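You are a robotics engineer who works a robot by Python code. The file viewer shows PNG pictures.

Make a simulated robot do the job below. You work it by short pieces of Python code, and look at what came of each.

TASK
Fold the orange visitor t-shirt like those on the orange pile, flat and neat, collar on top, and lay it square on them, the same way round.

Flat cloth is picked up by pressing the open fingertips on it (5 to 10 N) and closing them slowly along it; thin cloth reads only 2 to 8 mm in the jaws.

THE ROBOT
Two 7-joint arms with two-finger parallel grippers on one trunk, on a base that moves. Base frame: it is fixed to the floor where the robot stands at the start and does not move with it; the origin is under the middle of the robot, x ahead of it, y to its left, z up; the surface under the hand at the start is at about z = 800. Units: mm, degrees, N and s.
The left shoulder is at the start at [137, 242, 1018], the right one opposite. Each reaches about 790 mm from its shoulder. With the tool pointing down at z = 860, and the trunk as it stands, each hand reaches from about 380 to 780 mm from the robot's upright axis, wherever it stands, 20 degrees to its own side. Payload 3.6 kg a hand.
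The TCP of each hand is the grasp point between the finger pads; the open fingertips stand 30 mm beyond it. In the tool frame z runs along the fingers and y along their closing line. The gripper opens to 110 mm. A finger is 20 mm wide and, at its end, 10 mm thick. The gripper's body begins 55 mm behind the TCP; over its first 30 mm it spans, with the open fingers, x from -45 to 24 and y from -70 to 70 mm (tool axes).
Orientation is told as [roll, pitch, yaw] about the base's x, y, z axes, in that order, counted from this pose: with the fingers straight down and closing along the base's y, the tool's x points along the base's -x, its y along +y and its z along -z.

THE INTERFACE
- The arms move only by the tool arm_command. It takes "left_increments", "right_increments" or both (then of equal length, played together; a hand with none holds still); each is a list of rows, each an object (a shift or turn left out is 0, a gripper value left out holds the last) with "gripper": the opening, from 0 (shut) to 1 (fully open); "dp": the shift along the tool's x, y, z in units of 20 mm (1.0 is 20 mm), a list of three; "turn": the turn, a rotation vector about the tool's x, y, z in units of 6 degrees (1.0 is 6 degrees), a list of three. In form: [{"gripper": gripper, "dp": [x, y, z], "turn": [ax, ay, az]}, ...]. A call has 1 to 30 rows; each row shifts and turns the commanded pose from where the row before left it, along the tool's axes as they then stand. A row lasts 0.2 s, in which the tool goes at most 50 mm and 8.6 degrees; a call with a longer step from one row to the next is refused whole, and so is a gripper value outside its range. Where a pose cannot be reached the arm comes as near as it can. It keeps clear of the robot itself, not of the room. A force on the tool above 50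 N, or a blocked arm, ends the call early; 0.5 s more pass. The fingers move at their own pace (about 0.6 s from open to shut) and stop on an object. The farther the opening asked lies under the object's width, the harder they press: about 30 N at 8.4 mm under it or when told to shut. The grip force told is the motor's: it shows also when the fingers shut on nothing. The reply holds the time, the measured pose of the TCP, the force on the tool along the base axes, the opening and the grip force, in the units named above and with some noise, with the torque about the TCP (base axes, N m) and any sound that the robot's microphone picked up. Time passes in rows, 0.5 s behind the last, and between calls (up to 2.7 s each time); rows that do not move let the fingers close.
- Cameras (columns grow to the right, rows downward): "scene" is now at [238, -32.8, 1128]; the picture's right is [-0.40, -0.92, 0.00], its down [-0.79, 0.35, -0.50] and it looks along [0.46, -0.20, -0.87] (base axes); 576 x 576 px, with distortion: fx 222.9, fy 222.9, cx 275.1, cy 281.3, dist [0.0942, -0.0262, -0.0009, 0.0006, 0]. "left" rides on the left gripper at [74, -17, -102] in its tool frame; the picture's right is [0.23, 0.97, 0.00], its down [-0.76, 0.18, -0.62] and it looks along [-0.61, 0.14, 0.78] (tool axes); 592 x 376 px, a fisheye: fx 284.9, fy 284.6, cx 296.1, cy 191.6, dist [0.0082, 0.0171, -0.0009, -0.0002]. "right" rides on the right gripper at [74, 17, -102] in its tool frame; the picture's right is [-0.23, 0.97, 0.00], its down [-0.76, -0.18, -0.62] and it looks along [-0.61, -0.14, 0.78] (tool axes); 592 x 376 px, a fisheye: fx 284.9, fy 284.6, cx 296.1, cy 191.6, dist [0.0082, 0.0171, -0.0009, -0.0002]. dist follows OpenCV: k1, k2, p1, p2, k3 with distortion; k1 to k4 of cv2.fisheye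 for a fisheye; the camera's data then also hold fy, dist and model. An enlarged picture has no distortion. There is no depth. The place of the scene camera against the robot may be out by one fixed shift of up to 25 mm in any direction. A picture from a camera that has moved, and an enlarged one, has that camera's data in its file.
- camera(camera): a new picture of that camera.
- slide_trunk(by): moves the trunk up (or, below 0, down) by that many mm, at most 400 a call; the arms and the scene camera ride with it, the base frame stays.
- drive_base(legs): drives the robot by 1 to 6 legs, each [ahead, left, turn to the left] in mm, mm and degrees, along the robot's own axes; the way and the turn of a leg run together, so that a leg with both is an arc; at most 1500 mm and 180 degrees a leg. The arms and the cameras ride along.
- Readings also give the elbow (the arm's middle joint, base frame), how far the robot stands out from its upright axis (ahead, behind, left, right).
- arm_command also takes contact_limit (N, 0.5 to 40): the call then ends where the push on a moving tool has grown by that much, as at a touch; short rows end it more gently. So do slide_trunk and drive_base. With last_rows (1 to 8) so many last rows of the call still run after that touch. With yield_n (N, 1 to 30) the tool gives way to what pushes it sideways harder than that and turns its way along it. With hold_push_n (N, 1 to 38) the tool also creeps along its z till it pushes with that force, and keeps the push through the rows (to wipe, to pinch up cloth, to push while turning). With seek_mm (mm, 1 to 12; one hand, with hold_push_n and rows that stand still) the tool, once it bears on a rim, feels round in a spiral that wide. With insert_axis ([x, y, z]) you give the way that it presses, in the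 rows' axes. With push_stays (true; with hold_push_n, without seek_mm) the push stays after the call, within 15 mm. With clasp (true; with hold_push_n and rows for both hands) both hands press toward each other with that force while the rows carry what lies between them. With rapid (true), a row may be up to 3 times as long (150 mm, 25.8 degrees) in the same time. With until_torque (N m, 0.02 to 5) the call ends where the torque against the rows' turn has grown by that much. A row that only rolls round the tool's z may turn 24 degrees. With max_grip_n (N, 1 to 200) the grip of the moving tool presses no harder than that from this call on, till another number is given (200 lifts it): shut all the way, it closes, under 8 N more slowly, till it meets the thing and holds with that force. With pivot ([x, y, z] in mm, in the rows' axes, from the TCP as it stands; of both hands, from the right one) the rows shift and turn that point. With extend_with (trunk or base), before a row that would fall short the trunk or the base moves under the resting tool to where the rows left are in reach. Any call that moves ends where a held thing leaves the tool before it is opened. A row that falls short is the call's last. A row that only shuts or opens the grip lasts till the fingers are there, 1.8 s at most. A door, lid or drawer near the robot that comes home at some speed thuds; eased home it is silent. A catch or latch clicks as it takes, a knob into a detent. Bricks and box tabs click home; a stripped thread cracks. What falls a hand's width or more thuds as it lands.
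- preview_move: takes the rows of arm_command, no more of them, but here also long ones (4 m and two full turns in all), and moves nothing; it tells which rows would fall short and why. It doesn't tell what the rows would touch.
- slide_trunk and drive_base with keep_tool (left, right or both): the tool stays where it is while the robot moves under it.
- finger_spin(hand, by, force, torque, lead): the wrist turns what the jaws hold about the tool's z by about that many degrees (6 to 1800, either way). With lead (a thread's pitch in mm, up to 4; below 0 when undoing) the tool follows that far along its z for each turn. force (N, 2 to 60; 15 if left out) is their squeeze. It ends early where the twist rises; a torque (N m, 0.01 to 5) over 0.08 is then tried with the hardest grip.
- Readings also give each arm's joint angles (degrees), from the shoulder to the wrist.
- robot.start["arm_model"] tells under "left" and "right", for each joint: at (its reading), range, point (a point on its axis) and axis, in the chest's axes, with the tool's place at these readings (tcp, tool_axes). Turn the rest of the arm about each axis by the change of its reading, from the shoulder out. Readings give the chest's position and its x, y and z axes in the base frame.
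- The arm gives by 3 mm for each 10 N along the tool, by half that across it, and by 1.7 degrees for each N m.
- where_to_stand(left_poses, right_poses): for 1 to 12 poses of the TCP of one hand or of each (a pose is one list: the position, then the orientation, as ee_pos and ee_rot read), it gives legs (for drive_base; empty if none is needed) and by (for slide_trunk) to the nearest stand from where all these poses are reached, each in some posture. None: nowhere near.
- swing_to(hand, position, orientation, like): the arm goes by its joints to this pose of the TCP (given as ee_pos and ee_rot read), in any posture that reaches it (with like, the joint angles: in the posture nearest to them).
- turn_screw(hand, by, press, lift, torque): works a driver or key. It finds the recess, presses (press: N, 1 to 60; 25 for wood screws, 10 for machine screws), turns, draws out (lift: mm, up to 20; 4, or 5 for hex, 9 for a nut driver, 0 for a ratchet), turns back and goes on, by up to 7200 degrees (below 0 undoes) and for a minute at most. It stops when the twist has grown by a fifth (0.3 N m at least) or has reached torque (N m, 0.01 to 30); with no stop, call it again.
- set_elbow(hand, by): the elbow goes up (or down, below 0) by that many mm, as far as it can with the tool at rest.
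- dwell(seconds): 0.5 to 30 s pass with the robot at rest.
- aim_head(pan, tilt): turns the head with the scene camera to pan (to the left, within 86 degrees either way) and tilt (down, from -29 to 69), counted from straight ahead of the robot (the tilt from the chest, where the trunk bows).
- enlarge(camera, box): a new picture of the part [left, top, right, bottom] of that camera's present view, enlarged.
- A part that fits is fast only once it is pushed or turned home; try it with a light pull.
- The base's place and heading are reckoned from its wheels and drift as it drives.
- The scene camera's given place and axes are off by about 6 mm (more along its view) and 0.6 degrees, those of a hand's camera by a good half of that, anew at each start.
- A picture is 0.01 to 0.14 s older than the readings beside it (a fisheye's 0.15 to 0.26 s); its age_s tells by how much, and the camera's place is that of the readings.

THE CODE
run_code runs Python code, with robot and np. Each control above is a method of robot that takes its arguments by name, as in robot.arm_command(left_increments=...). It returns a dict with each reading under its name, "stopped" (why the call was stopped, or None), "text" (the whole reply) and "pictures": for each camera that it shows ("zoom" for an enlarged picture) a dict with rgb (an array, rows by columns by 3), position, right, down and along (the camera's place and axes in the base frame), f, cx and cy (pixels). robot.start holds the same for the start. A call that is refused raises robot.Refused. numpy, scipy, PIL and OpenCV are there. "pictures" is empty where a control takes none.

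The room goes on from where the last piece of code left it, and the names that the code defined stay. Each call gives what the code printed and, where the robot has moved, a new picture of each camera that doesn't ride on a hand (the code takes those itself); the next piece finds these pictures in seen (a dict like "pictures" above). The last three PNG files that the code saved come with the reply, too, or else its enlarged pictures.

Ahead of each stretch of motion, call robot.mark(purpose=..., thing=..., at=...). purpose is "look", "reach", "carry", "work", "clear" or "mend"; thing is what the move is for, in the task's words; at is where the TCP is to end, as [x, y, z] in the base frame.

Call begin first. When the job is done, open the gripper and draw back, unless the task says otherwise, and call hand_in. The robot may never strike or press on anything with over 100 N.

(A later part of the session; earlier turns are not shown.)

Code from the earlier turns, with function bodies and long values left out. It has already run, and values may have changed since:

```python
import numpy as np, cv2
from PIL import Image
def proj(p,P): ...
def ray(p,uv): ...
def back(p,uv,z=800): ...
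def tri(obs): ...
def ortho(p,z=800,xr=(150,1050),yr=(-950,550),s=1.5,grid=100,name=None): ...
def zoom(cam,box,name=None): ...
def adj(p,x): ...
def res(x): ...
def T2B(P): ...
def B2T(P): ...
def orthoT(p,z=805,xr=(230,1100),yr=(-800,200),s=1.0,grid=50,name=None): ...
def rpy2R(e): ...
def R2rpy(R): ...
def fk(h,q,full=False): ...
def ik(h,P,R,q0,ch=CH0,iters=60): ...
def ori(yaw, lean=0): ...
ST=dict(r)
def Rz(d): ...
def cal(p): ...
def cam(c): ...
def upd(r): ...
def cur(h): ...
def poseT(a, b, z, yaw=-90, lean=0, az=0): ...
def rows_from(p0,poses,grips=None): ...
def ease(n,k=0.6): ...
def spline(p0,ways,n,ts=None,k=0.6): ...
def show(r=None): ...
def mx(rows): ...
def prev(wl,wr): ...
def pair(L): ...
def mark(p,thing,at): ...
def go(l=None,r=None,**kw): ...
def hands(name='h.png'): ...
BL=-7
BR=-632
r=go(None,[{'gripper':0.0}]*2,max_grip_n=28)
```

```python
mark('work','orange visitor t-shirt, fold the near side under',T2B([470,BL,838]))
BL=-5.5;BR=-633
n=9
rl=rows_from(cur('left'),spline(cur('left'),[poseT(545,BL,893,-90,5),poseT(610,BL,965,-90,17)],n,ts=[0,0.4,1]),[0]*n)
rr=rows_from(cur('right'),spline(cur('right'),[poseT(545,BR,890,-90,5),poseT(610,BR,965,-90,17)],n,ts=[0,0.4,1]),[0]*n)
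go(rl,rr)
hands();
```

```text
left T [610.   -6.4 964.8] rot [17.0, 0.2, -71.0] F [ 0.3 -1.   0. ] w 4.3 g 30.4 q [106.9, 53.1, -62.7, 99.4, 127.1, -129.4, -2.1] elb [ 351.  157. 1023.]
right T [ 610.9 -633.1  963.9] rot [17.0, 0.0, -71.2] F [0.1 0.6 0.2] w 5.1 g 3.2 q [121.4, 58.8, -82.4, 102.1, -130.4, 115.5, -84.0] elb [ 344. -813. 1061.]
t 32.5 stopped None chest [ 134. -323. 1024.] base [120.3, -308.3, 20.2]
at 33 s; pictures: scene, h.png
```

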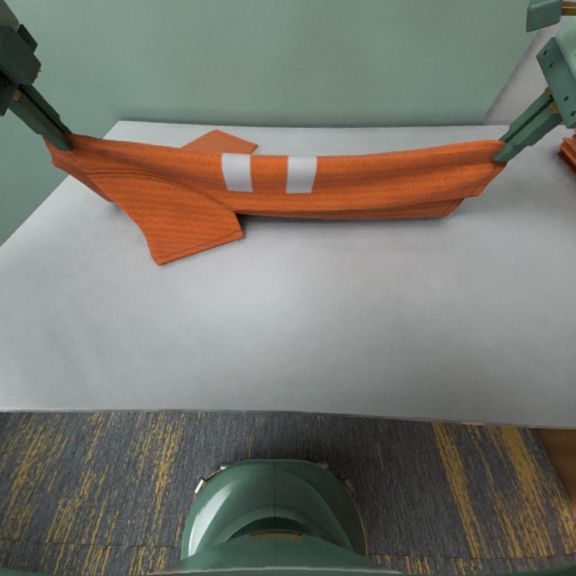

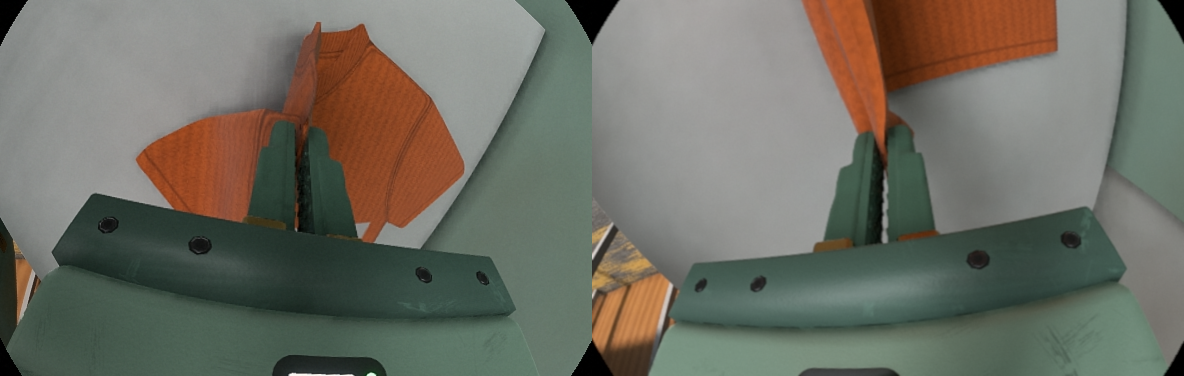

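```python
BL=-2;BR=-637
n=9
rl=rows_from(cur('left'),spline(cur('left'),[poseT(715,BL,1075,-90,32)],n),[0]*n)
rr=rows_from(cur('right'),spline(cur('right'),[poseT(715,BR,1075,-90,32)],n),[0]*n)
go(rl,rr)
hands();
```

```text
left T [ 714.6   -2.1 1075.2] rot [32.1, -0.2, -71.1] F [ 0.2 -1.6 -0.5] w 4.3 g 30.3 q [114.6, 37.0, -53.6, 71.8, 108.0, -124.9, -21.6] elb [ 404.   93. 1060.]
right T [ 714.3 -636.4 1074.8] rot [32.0, -0.3, -71.3] F [ 0.   1.4 -0.5] w 5.1 g 3.5 q [129.4, 44.9, -80.6, 75.7, -134.1, 108.6, -93.7] elb [ 387. -760. 1105.]
t 35.5 stopped None chest [ 134. -324. 1024.] base [120.3, -308.3, 20.2]
at 36 s; pictures: scene, h.png
```

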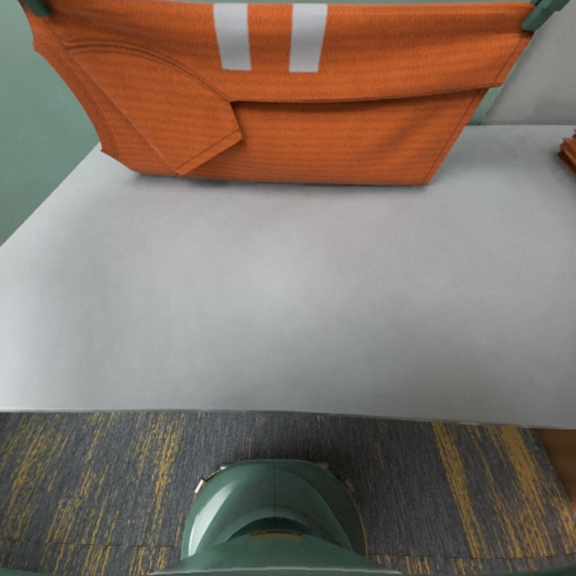

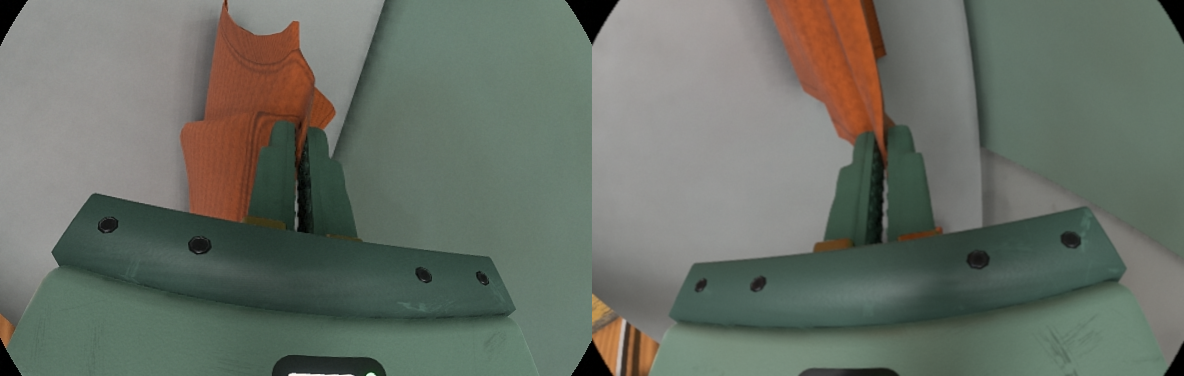

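```python
n=15
rl=rows_from(cur('left'),spline(cur('left'),[poseT(456,BL,840,-90,20)],n),[0]*n)
rr=rows_from(cur('right'),spline(cur('right'),[poseT(456,BR,840,-90,20)],n),[0]*n)
t=robot.preview_move(left_increments=rl,right_increments=rr)['text'];print(t)
if t.startswith('every'):
    go(rl,rr);hands();S=cam('scene');orthoT(S,name='o1.png')
```

```text
every row is in reach
left T [ 4.556e+02 -7.000e-01  8.398e+02] rot [20.2, 0.3, -71.0] F [ 0.5 -1.4  0.2] w 4.3 g 29.9 q [78.4, 81.2, -57.8, 141.1, 102.7, -101.1, -1.0] elb [210. 224. 996.]
right T [ 455.6 -636.3  841.1] rot [20.1, 0.1, -71.1] F [1.  0.9 0.8] w 5.2 g 3.3 q [102.7, 84.7, -83.3, 143.6, -137.0, 96.8, -57.9] elb [ 221. -871. 1016.]
t 40.0 stopped None chest [ 133. -323. 1026.] base [120.3, -308.3, 20.2]
at 40 s; pictures: scene, h.png, o1.png
```

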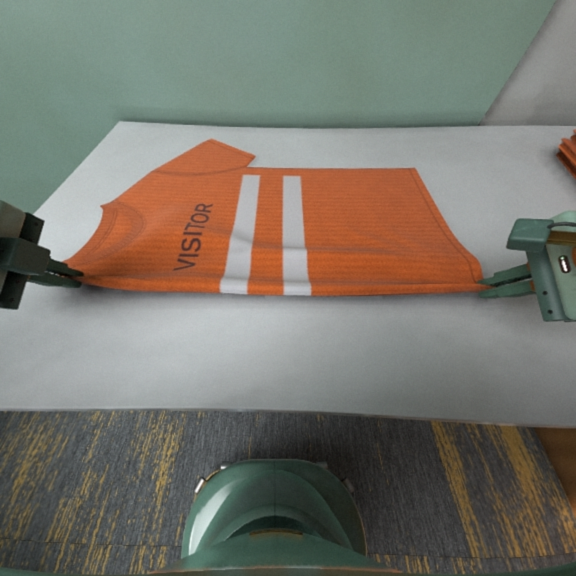

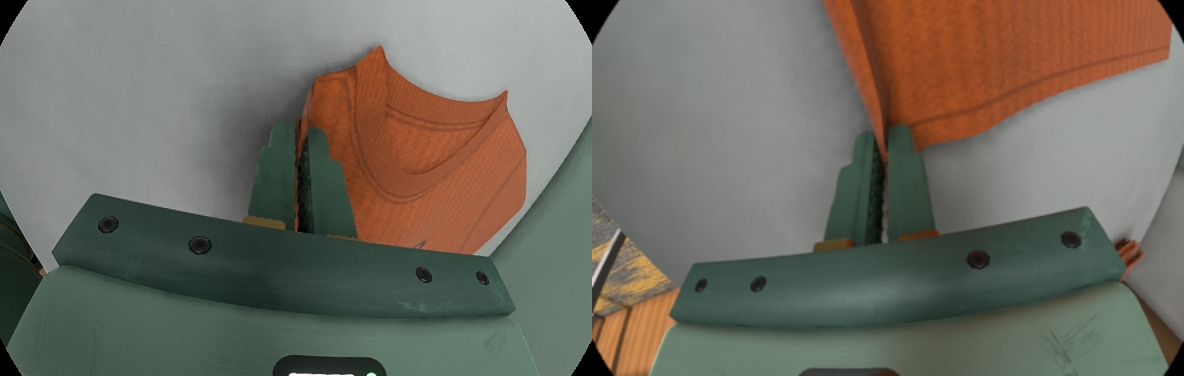

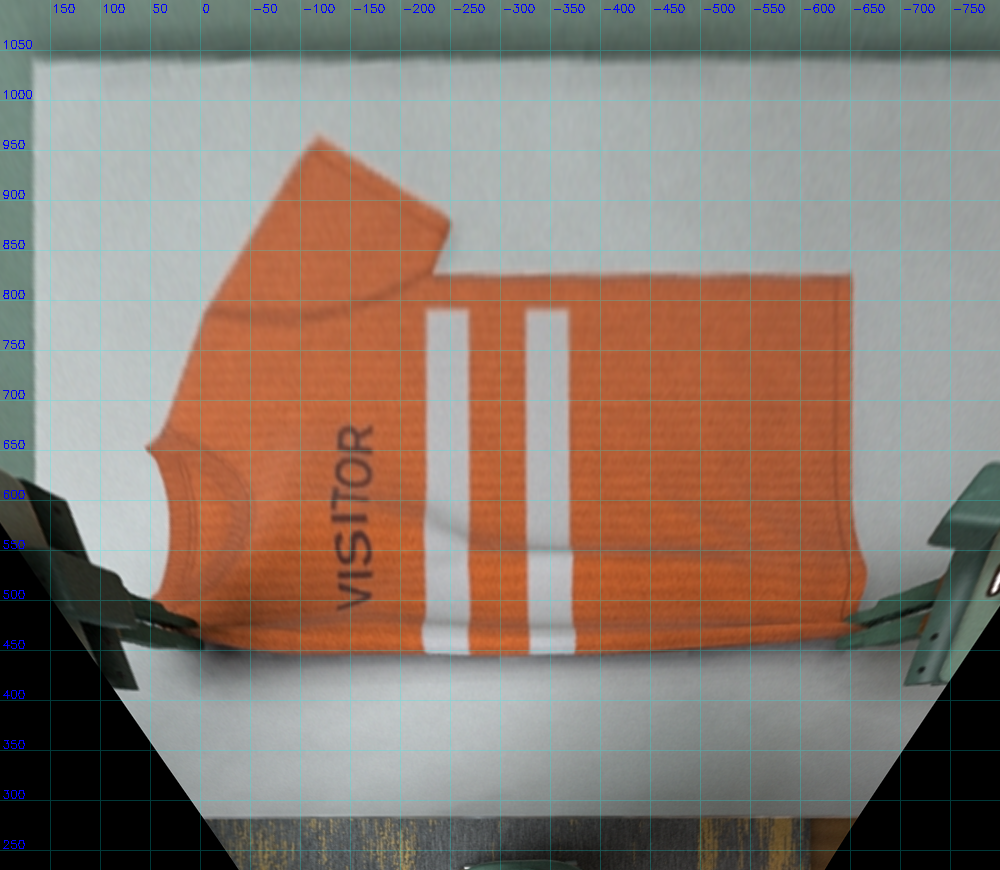

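```python
zoom('scene',[400,200,530,330],'z1.png');zoom('right',[250,20,480,220],'z2.png');zoom('scene',[60,160,320,330],'z3.png');
```

```text
at 40 s; pictures: z1.png, z2.png, z3.png
```

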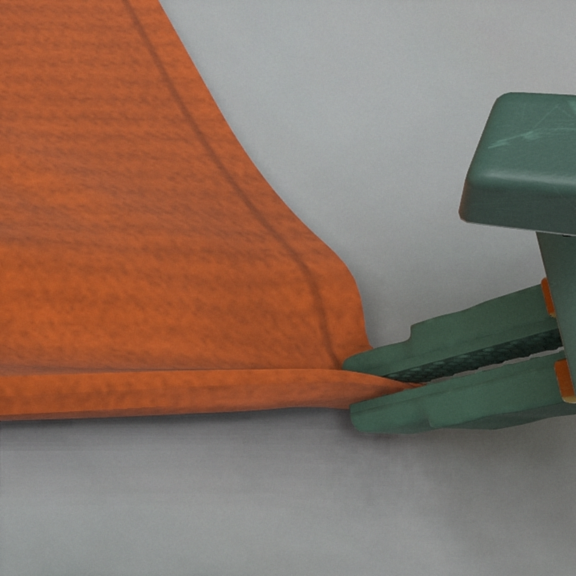

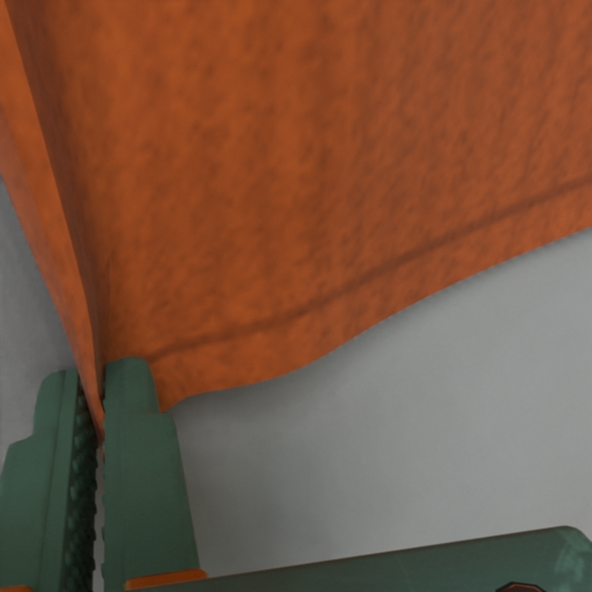

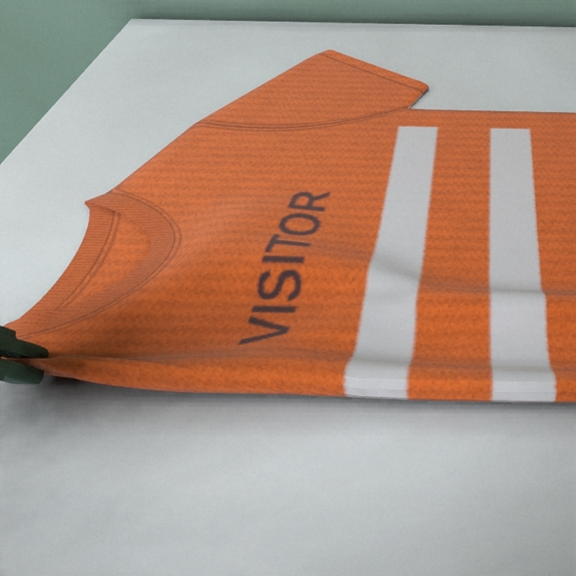

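```python
n=5
rl=rows_from(cur('left'),spline(cur('left'),[poseT(415,BL,840,-90,10)],n),[0]*n)
rr=rows_from(cur('right'),spline(cur('right'),[poseT(415,BR,841,-90,10)],n),[0]*n)
t=robot.preview_move(left_increments=rl,right_increments=rr)['text'];print(t)
if t.startswith('every'):
    go(rl,rr);hands();S=cam('scene');orthoT(S,name='o1.png')
```

```text
right hand would fall short: row 4 (row 4: joint 4 at its end (1 is at the shoulder); short by 12.0 mm and 2.0 degrees; the last pose is in reach with the trunk moved by 50.0 mm; with extend_with the robot looks for a place from which the rows are in reach)
at 40 s; pictures: scene
```

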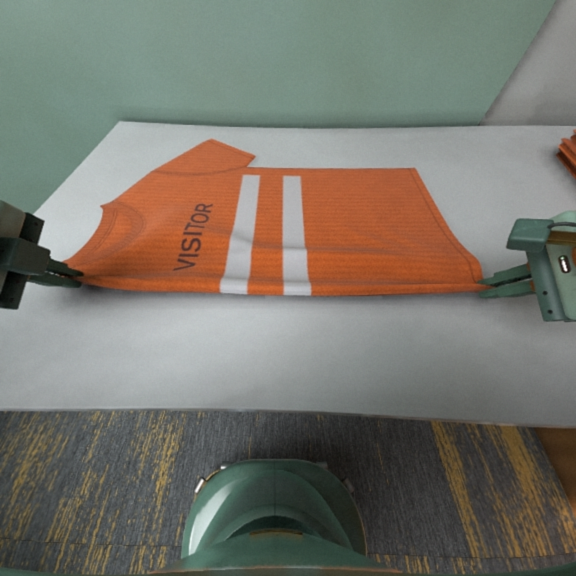

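```python
rl=rows_from(cur('left'),spline(cur('left'),[poseT(420,BL,840,-90,4)],n),[0]*n)
rr=rows_from(cur('right'),spline(cur('right'),[poseT(420,BR,841,-90,4)],n),[0]*n)
t=robot.preview_move(left_increments=rl,right_increments=rr)['text'];print(t)
if t.startswith('every'):
    go(rl,rr);hands();S=cam('scene');orthoT(S,name='o1.png')
```

```text
every row is in reach
left T [420.5  -2.3 840.9] rot [3.9, 0.1, -71.2] F [ 0.6 -1.   0.5] w 4.3 g 30.0 q [83.5, 78.1, -59.7, 137.6, 126.2, -117.0, 5.7] elb [226. 220. 994.]
right T [ 420.7 -637.   841.1] rot [4.0, 0.1, -71.1] F [0.6 1.1 1.8] w 5.5 g 4.0 q [104.1, 82.3, -82.0, 140.0, -126.9, 109.9, -66.7] elb [ 233. -868. 1017.]
t 41.5 stopped None chest [ 133. -323. 1026.] base [120.3, -308.3, 20.2]
at 42 s; pictures: scene, h.png, o1.png
```

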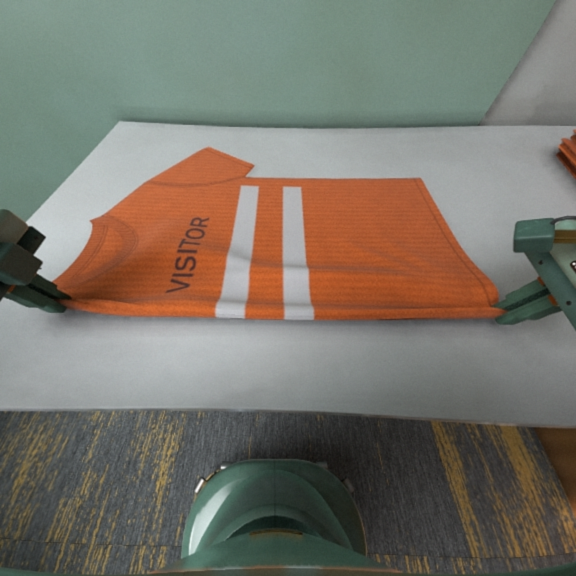

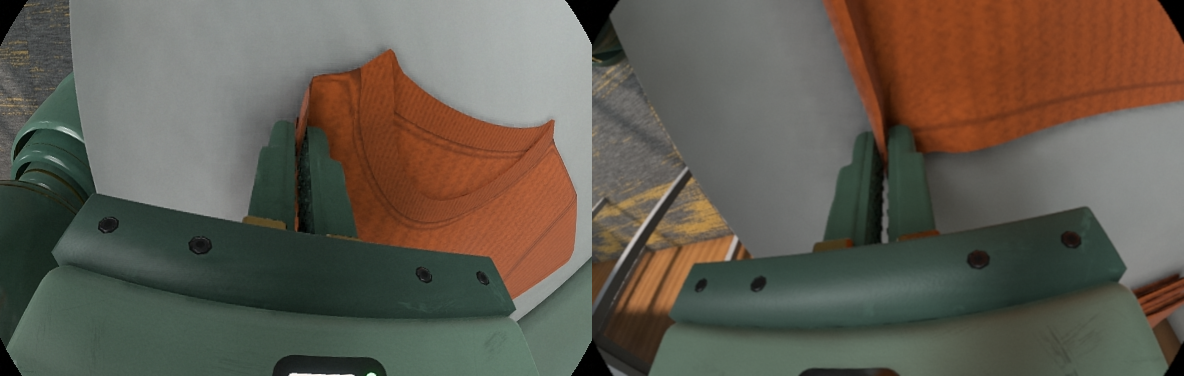

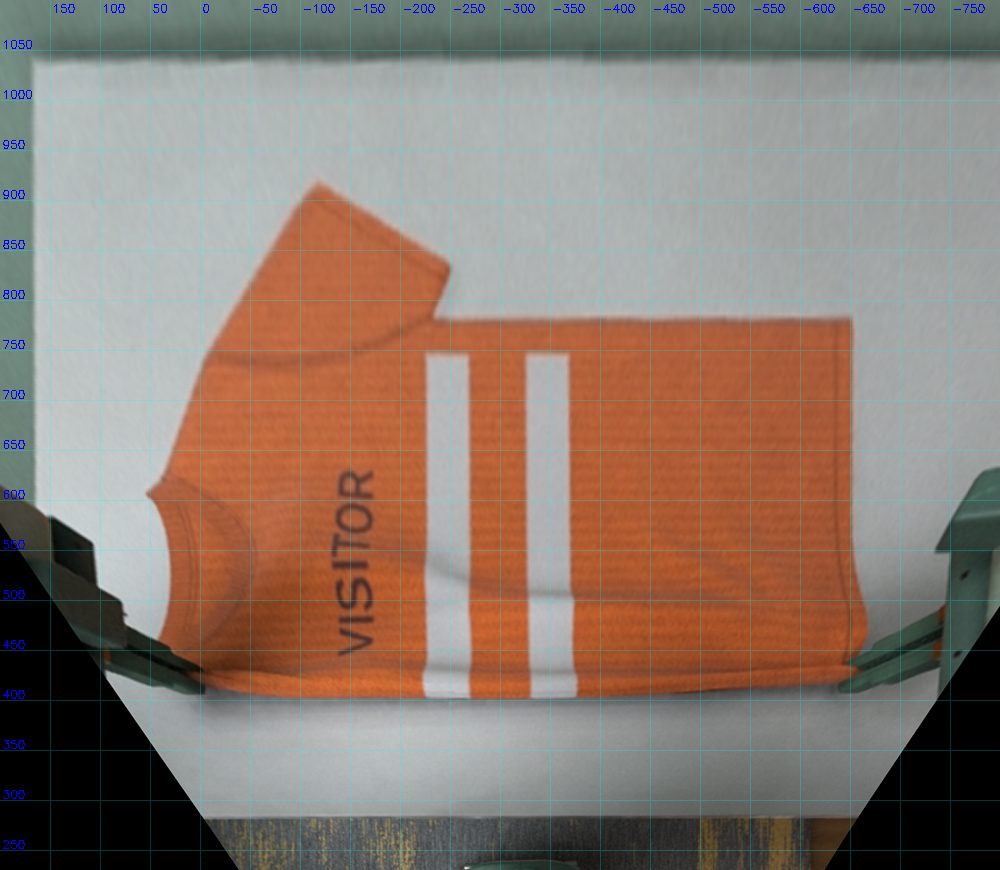

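```python
mark('clear','orange visitor t-shirt, near fold',T2B([420,BL,890]))
def release_and_go(h,b0,b1):
    p=[cur(h),poseT(418,b0,850,-90,2),poseT(416,b0,872,-90,0),poseT(425,b0,895,-90,0)]
    g=[0.16,0.24,0.36,0.46]
    p2=spline(p[-1],[poseT(560,b1,915),poseT(670,b1,880),poseT(676,b1,853)],10,ts=[0,0.45,0.85,1],k=0.2)
    return rows_from(cur(h),p,g),rows_from(p[-1],p2,[0.56]*10)
l1,l2=release_and_go('left',BL,-4);r1,r2=release_and_go('right',BR,-630)
print(mx(l2),robot.preview_move(left_increments=l1+l2,right_increments=r1+r2)['text'])
go(l1,r1)
mark('reach','orange visitor t-shirt, far fold line at shoulder and hem',T2B([676,-4,832]))
go(l2,r2)
L3,R3=hands();S=cam('scene');orthoT(S,name='o1.png')
a=orthoT(L3,z=803,xr=(520,820),yr=(-200,100),s=0.5);b=orthoT(R3,z=803,xr=(520,820),yr=(-800,-500),s=0.5);Image.fromarray(np.hstack([a,b])).save('o2.png')
```

```text
(np.float64(38.4), np.float64(0.0)) every row is in reach
left T [424.4  -1.5 894.7] rot [-0.2, -0.2, -71.3] F [-0.1 -0.2 -0.1] w 50.2 g 0.2 q [95.5, 74.7, -60.3, 132.3, 147.2, -131.9, 14.7] elb [ 247.  215. 1008.]
right T [ 424.5 -636.8  894.5] rot [0.1, 0.1, -71.2] F [ 0.2  0.  -0.1] w 50.4 g 0.1 q [111.1, 78.7, -77.2, 135.0, -122.6, 124.4, -74.9] elb [ 252. -863. 1029.]
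t 43.4 stopped None chest [ 133. -323. 1026.] base [120.3, -308.3, 20.2]
left T [675.7  -3.7 852.1] rot [-0.3, -0.2, -70.9] F [ 0.1 -0.6  0.4] w 61.3 g 0.1 q [94.9, 34.7, -56.4, 65.9, 120.5, -137.5, -14.4] elb [410.  82. 967.]
right T [ 675.9 -630.6  851.5] rot [-0.1, 0.0, -71.1] F [-0.3  0.1  0.2] w 61.3 g 0.1 q [111.0, 42.3, -88.5, 70.9, -127.2, 114.0, -97.8] elb [ 411. -748. 1027.]
t 45.9 stopped None chest [ 134. -324. 1024.] base [120.3, -308.3, 20.2]
at 46 s; pictures: scene, h.png, o1.png, o2.png
```

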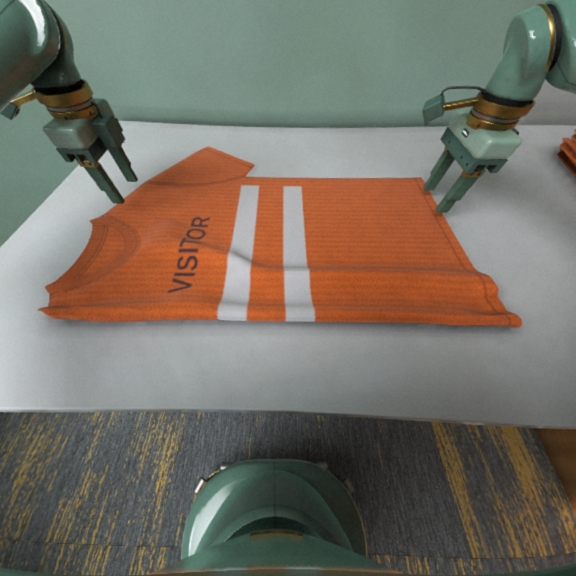

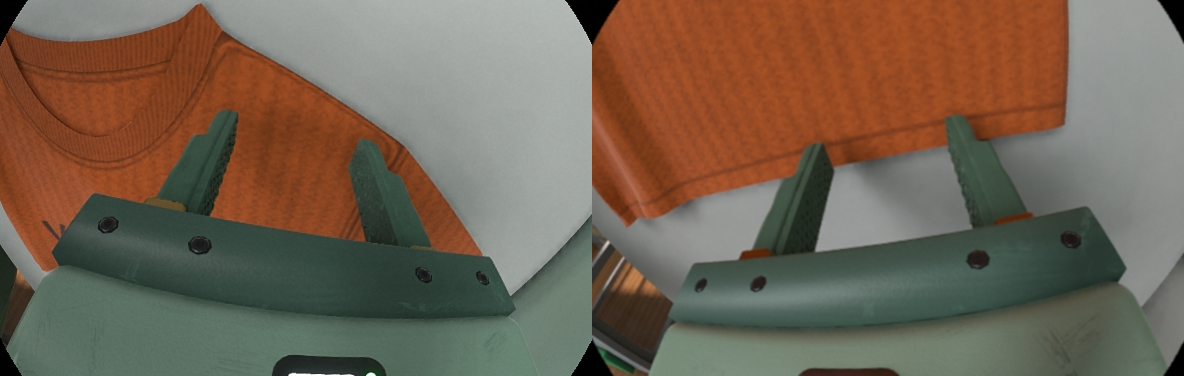

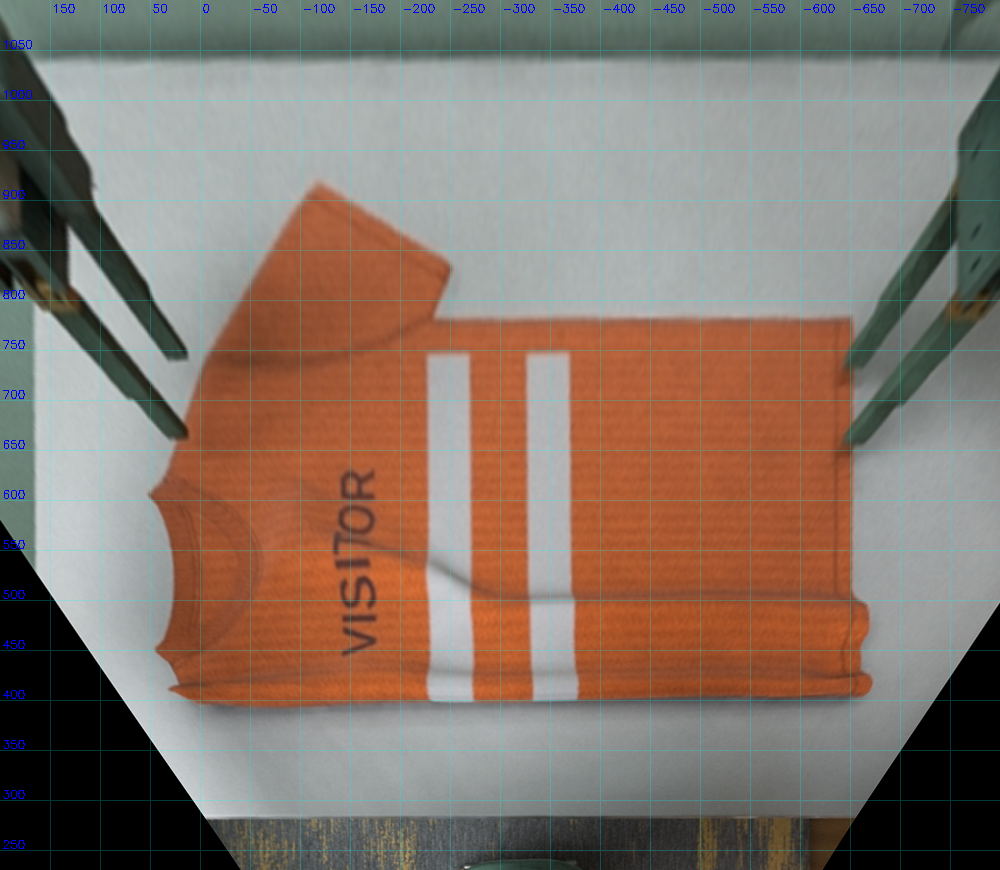

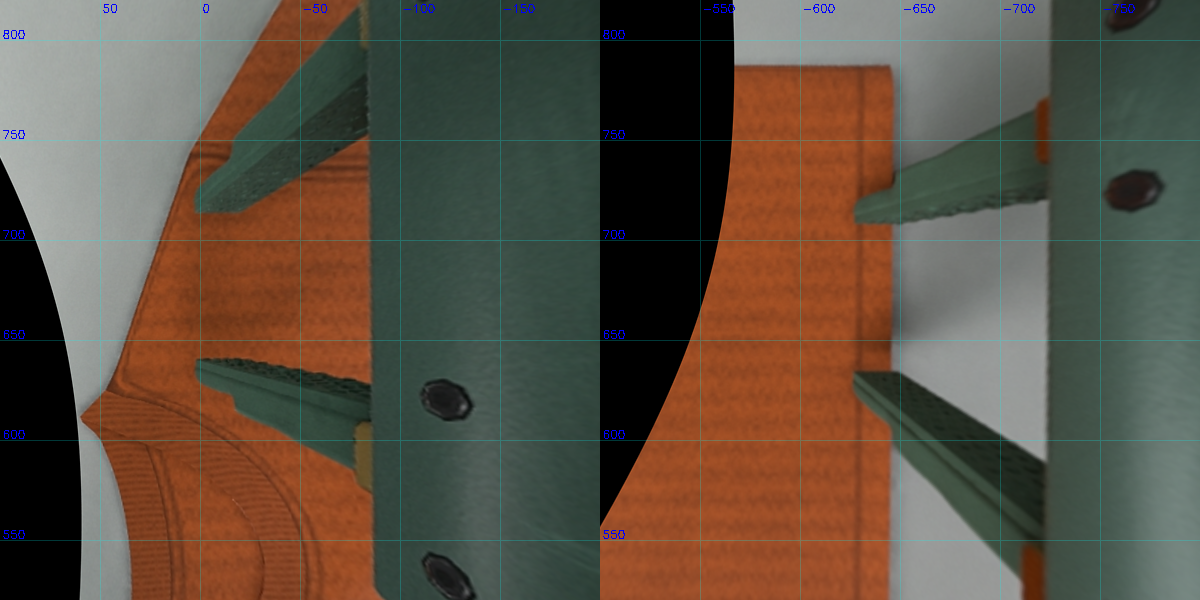

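```python
AF=676;BL=-4;BR=-630
rl=rows_from(cur('left'),spline(cur('left'),[poseT(AF,BL,836)],2))
rr=rows_from(cur('right'),spline(cur('right'),[poseT(AF,BR,838)],2))
go(rl,rr)
go([{}]*6,[{}]*6,hold_push_n=7)
if min(ST['left_contact_force'][2],ST['right_contact_force'][2])>3:
    cl=[{}]*2+[{'gripper':float(g)} for g in np.linspace(0.56,0.12,9)[1:]]+[{'gripper':0.0}]
    go(cl,cl,hold_push_n=7)
hands();
```

```text
left T [676.4  -3.5 835.7] rot [0.1, -0.2, -71.4] F [ 0.2 -0.1  0.3] w 61.3 g 0.1 q [92.5, 34.6, -55.2, 66.4, 117.0, -134.9, -17.0] elb [407.  81. 956.]
right T [ 675.8 -630.1  838.8] rot [-0.1, 0.0, -71.1] F [0.2 0.3 0.5] w 61.3 g 0.0 q [109.4, 42.4, -88.2, 71.2, -127.2, 112.3, -96.7] elb [ 411. -749. 1020.]
t 46.7 stopped None chest [ 134. -324. 1024.] base [120.3, -308.3, 20.2]
left T [676.   -3.6 827.9] rot [-0.1, -0.2, -71.4] F [-0.2 -0.8  6.4] w 61.2 g 0.0 q [91.5, 34.3, -54.9, 65.8, 115.7, -134.0, -18.1] elb [407.  80. 952.]
right T [ 675.8 -630.   832.5] rot [0.2, -0.1, -71.1] F [ 1.6 -0.   7.9] w 61.3 g 0.1 q [108.5, 42.4, -88.0, 71.1, -127.2, 111.2, -96.2] elb [ 412. -749. 1016.]
t 48.2 stopped None chest [ 133. -324. 1025.] base [120.3, -308.3, 20.2]
left T [675.5  -3.4 827.6] rot [0.2, 0.0, -71.3] F [-0.9 -0.1  7.6] w 6.1 g 9.3 q [91.4, 34.5, -55.1, 66.6, 115.4, -133.7, -17.8] elb [406.  81. 951.]
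right T [ 675.7 -629.5  832.6] rot [0.4, -0.1, -71.3] F [0.1 0.5 6. ] w 4.3 g 7.2 q [108.5, 42.4, -88.0, 71.4, -127.3, 111.1, -95.7] elb [ 411. -748. 1016.]
t 57.0 stopped None chest [ 133. -323. 1025.] base [120.3, -308.3, 20.2]
at 57 s; pictures: scene, h.png
```

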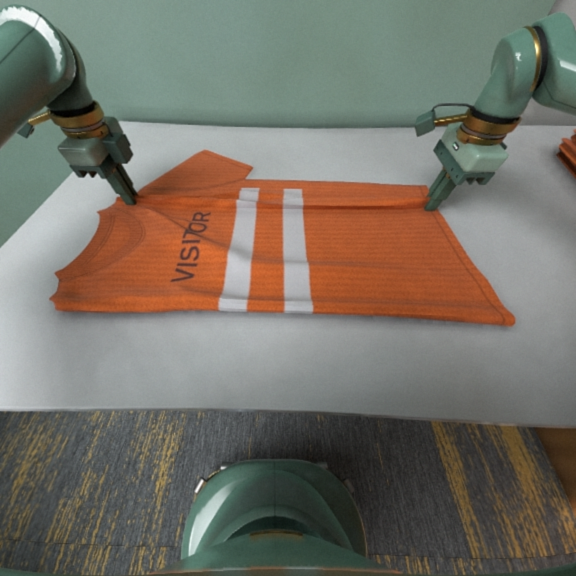

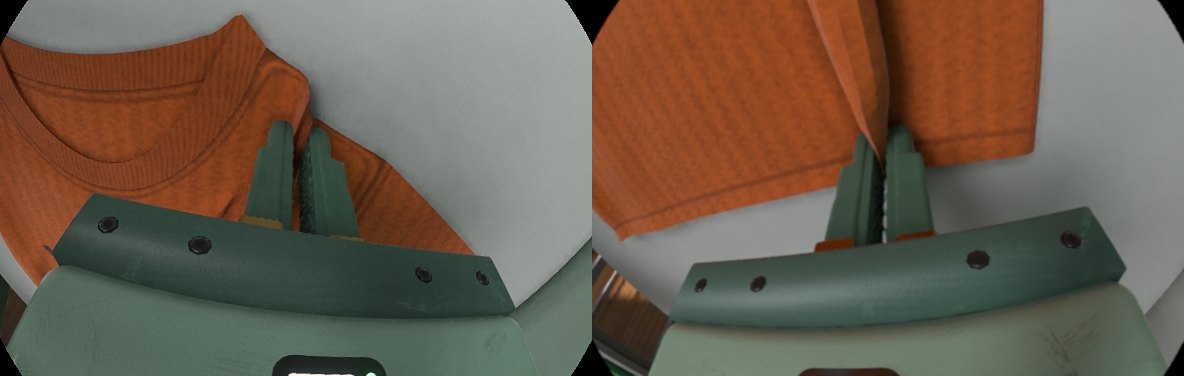

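```python
S=cam('scene');orthoT(S,z=808,name='o1.png');zoom('scene',[90,140,290,340],'z1.png');
```

```text
at 57 s; pictures: o1.png, z1.png
```

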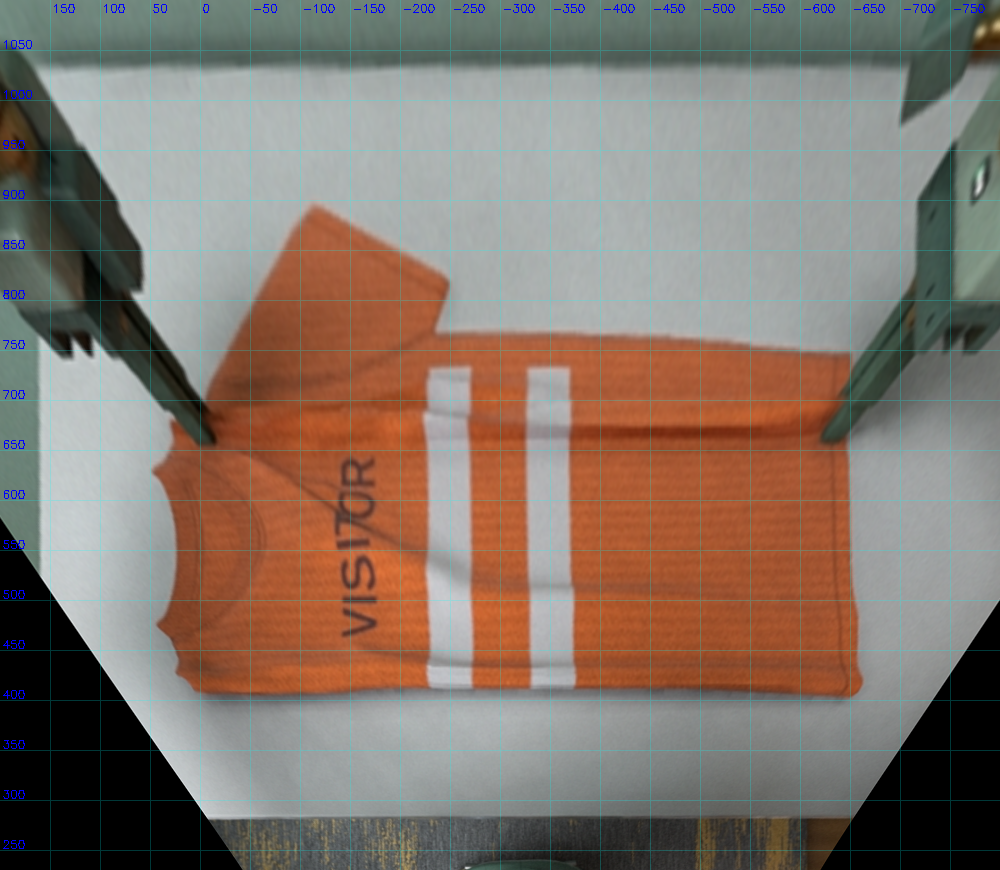

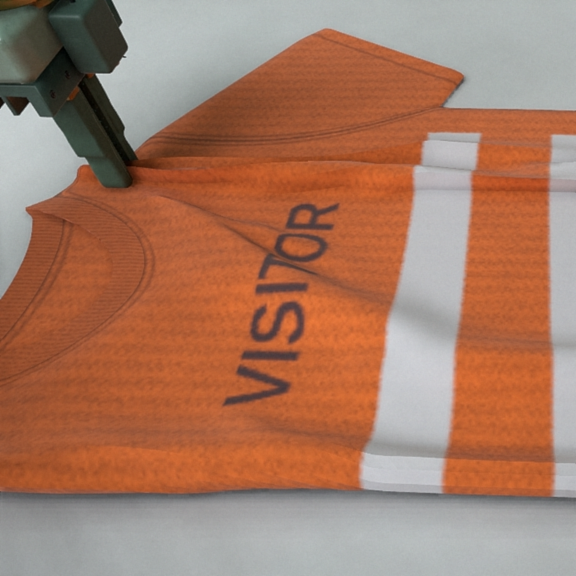

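```python
BL=0;BR=-635
def tip2tcp(a,z,lean): return (a-30*np.sin(np.radians(lean)),z+30*np.cos(np.radians(lean)),lean)
for lt in (0,8,15,22):
    L=[tip2tcp(*x) for x in [(615,860,0),(520,955,lt/2),(420,1055,lt),(520,960,lt/3),(600,880,-10),(648,815,-20)]]
    print(lt,end=' ');prev(*pair(L))
```

```text
0 left hand would fall short: row 3, 4 (row 3: joint 1, 5 at its end (1 is at the shoulder); short by 69.0 mm and 0.0 degrees; another posture of the arm reaches the last pose; with extend_with the robot looks for a place from which the rows are in reach)
8 left hand would fall short: row 3 (row 3: joint 1, 5 at its end (1 is at the shoulder); short by 43.0 mm and 1.0 degrees; another posture of the arm reaches the last pose; with extend_with the robot looks for a place from which the rows are in reach)
15 left hand would fall short: row 3 (row 3: joint 1, 5 at its end (1 is at the shoulder); short by 19.0 mm and 1.0 degrees; another posture of the arm reaches the last pose; with extend_with the robot looks for a place from which the rows are in reach)
22 every row is in reach
at 57 s; pictures: scene
```

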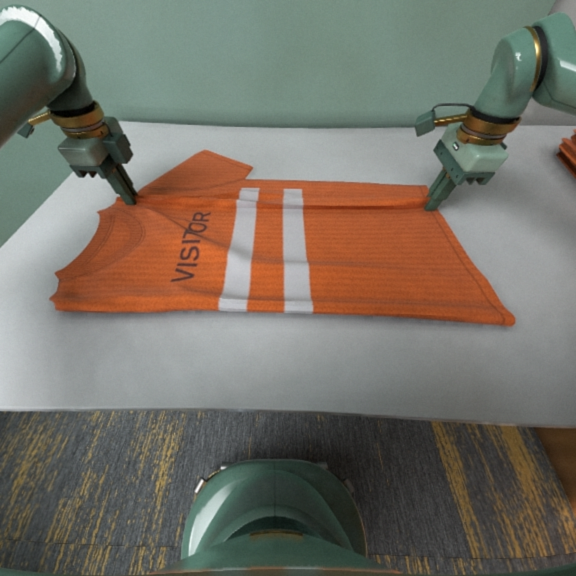

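```python
mark('work','orange visitor t-shirt, fold the far side under',T2B([658,BL,843]))
def two(L,n,ts=None,k=0.5,g=0,bl=None,br=None):
    bl=BL if bl is None else bl;br=BR if br is None else br
    wl=[poseT(a,bl,z,-90,l) for a,z,l in L];wr=[poseT(a,br,z,-90,l) for a,z,l in L]
    return rows_from(cur('left'),spline(cur('left'),wl,n,ts,k),[g]*n),rows_from(cur('right'),spline(cur('right'),wr,n,ts,k),[g]*n)
rl,rr=two([tip2tcp(660,822,0),tip2tcp(560,915,8)],9,ts=[0,0.18,1])
go(rl,rr);hands();
```

```text
left T [ 5.562e+02 -7.000e-01  9.417e+02] rot [7.8, 0.1, -71.2] F [ 0.1 -1.1  0.1] w 6.0 g 9.0 q [104.4, 58.1, -62.7, 106.4, 140.3, -137.5, 7.2] elb [ 329.  174. 1016.]
right T [ 557.  -636.1  941.3] rot [7.8, -0.1, -70.8] F [ 0.5  1.2 -0.6] w 4.3 g 6.7 q [121.0, 63.1, -83.9, 109.0, -127.5, 122.5, -85.0] elb [ 326. -826. 1056.]
t 59.3 stopped None chest [ 134. -323. 1024.] base [120.3, -308.3, 20.2]
at 60 s; pictures: scene, h.png
```

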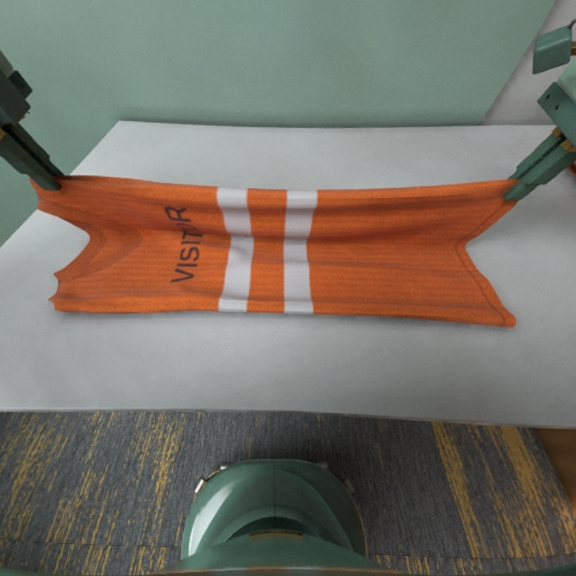

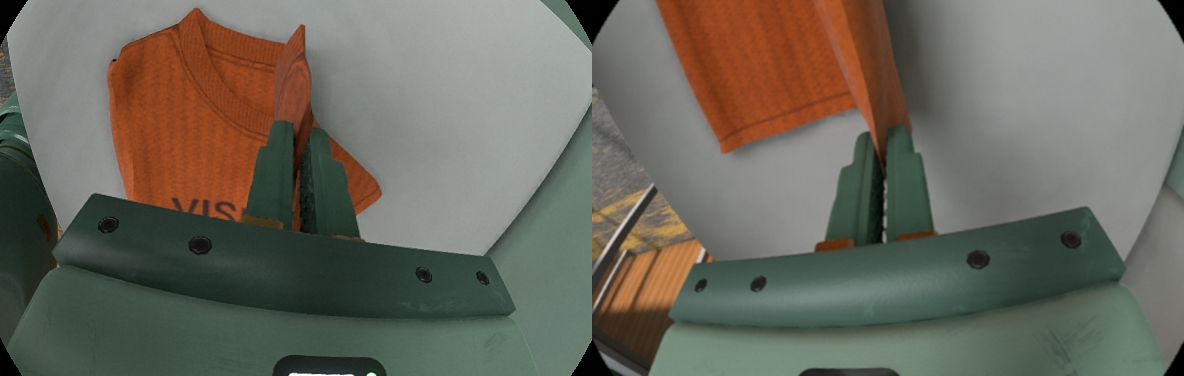

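```python
BL=2;BR=-637
rl,rr=two([tip2tcp(432,1060,24)],10)
t=robot.preview_move(left_increments=rl,right_increments=rr)['text'];print(t)
if t.startswith('every'):
    go(rl,rr);L4,R4=hands()
    a=zoom('left',[180,0,420,240]);b=zoom('right',[150,0,390,240])
    Image.fromarray(np.hstack([a['rgb'],b['rgb']])).save('z1.png')
```

```text
every row is in reach
left T [ 419.5    1.5 1086.5] rot [24.1, 0.0, -71.2] F [ 0.2 -2.  -0.4] w 5.0 g 30.1 q [150.8, 73.7, -79.5, 126.9, 164.0, -138.0, 18.6] elb [ 224.  211. 1099.]
right T [ 420.3 -636.7 1087.2] rot [23.5, 0.3, -71.1] F [ 0.4  1.8 -0.1] w 4.3 g 7.0 q [145.6, 73.5, -71.7, 128.2, -124.8, 145.0, -86.9] elb [ 250. -854. 1094.]
t 62.5 stopped None chest [ 134. -323. 1024.] base [120.3, -308.3, 20.2]
at 63 s; pictures: scene, h.png, z1.png
```

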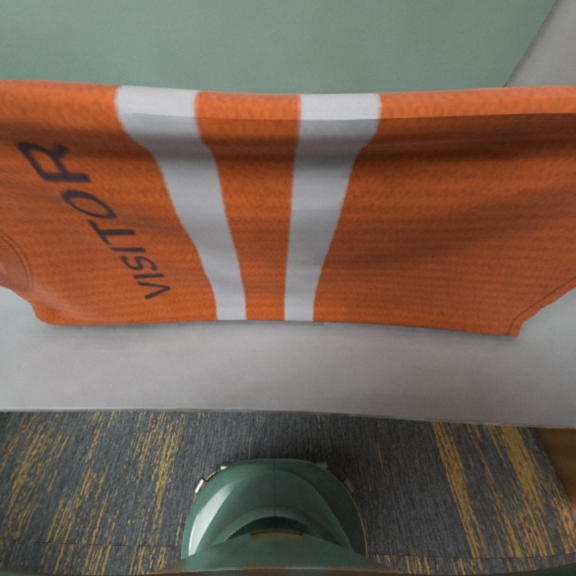

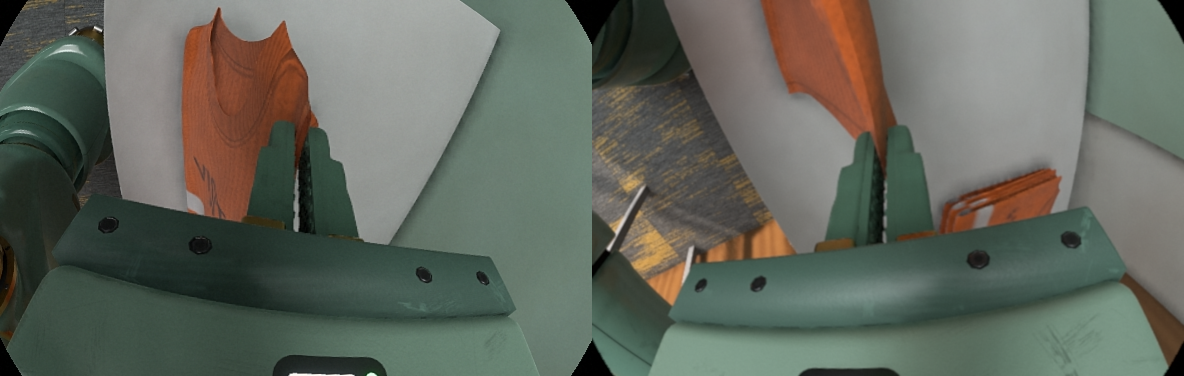

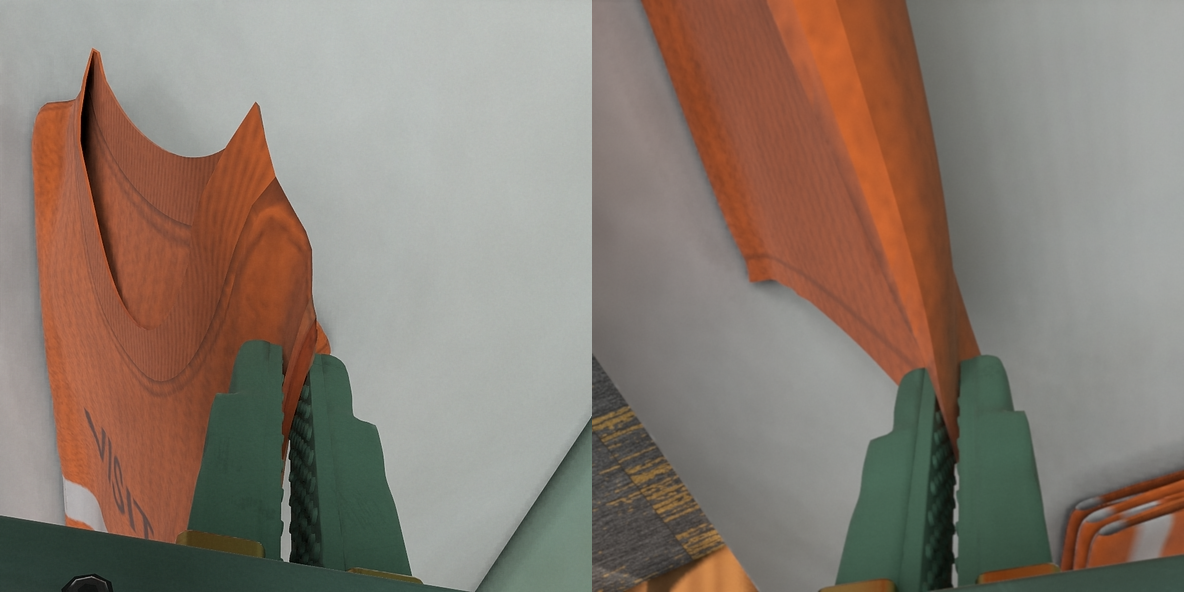

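```python
print(B2T(L4['position']),B2T(R4['position']))
im=L4['rgb'].copy()
pts=[(400,15,805),(466,-8,805),(636,-114,805),(553,-252,805),(505,-232,805),(505,-650,805)]
uv=proj(L4,T2B(np.array(pts,float)));print(uv.round(0))
cv2.polylines(im,[uv.astype(np.int32)],False,(0,0,255),1)
im2=R4['rgb'].copy();uv=proj(R4,T2B(np.array([(400,-650,805),(505,-650,805),(505,-500,805),(505,-232,805)],float)));print(uv.round(0))
cv2.polylines(im2,[uv.astype(np.int32)],False,(0,0,255),1)
Image.fromarray(cv2.resize(np.hstack([im[:,140:460],im2[:,140:460]]),None,fx=2,fy=2)).save('h.png')
zoom('left',[270,80,360,170],'z1.png');
zpile=zoom('right',[340,130,490,250],'z2.png')
```

```text
[ 363.08897168   75.98591083 1171.7       ] [ 394.17464539 -563.03591265 1187.9       ]
[[191.  32.]
 [240.  53.]
 [328. 124.]
 [268. 190.]
 [245. 183.]
 [230. 300.]]
[[ 203.   97.]
 [ 275.   70.]
 [ 245.  -35.]
 [ 195. -201.]]
at 65 s; pictures: h.png, z1.png, z2.png
```

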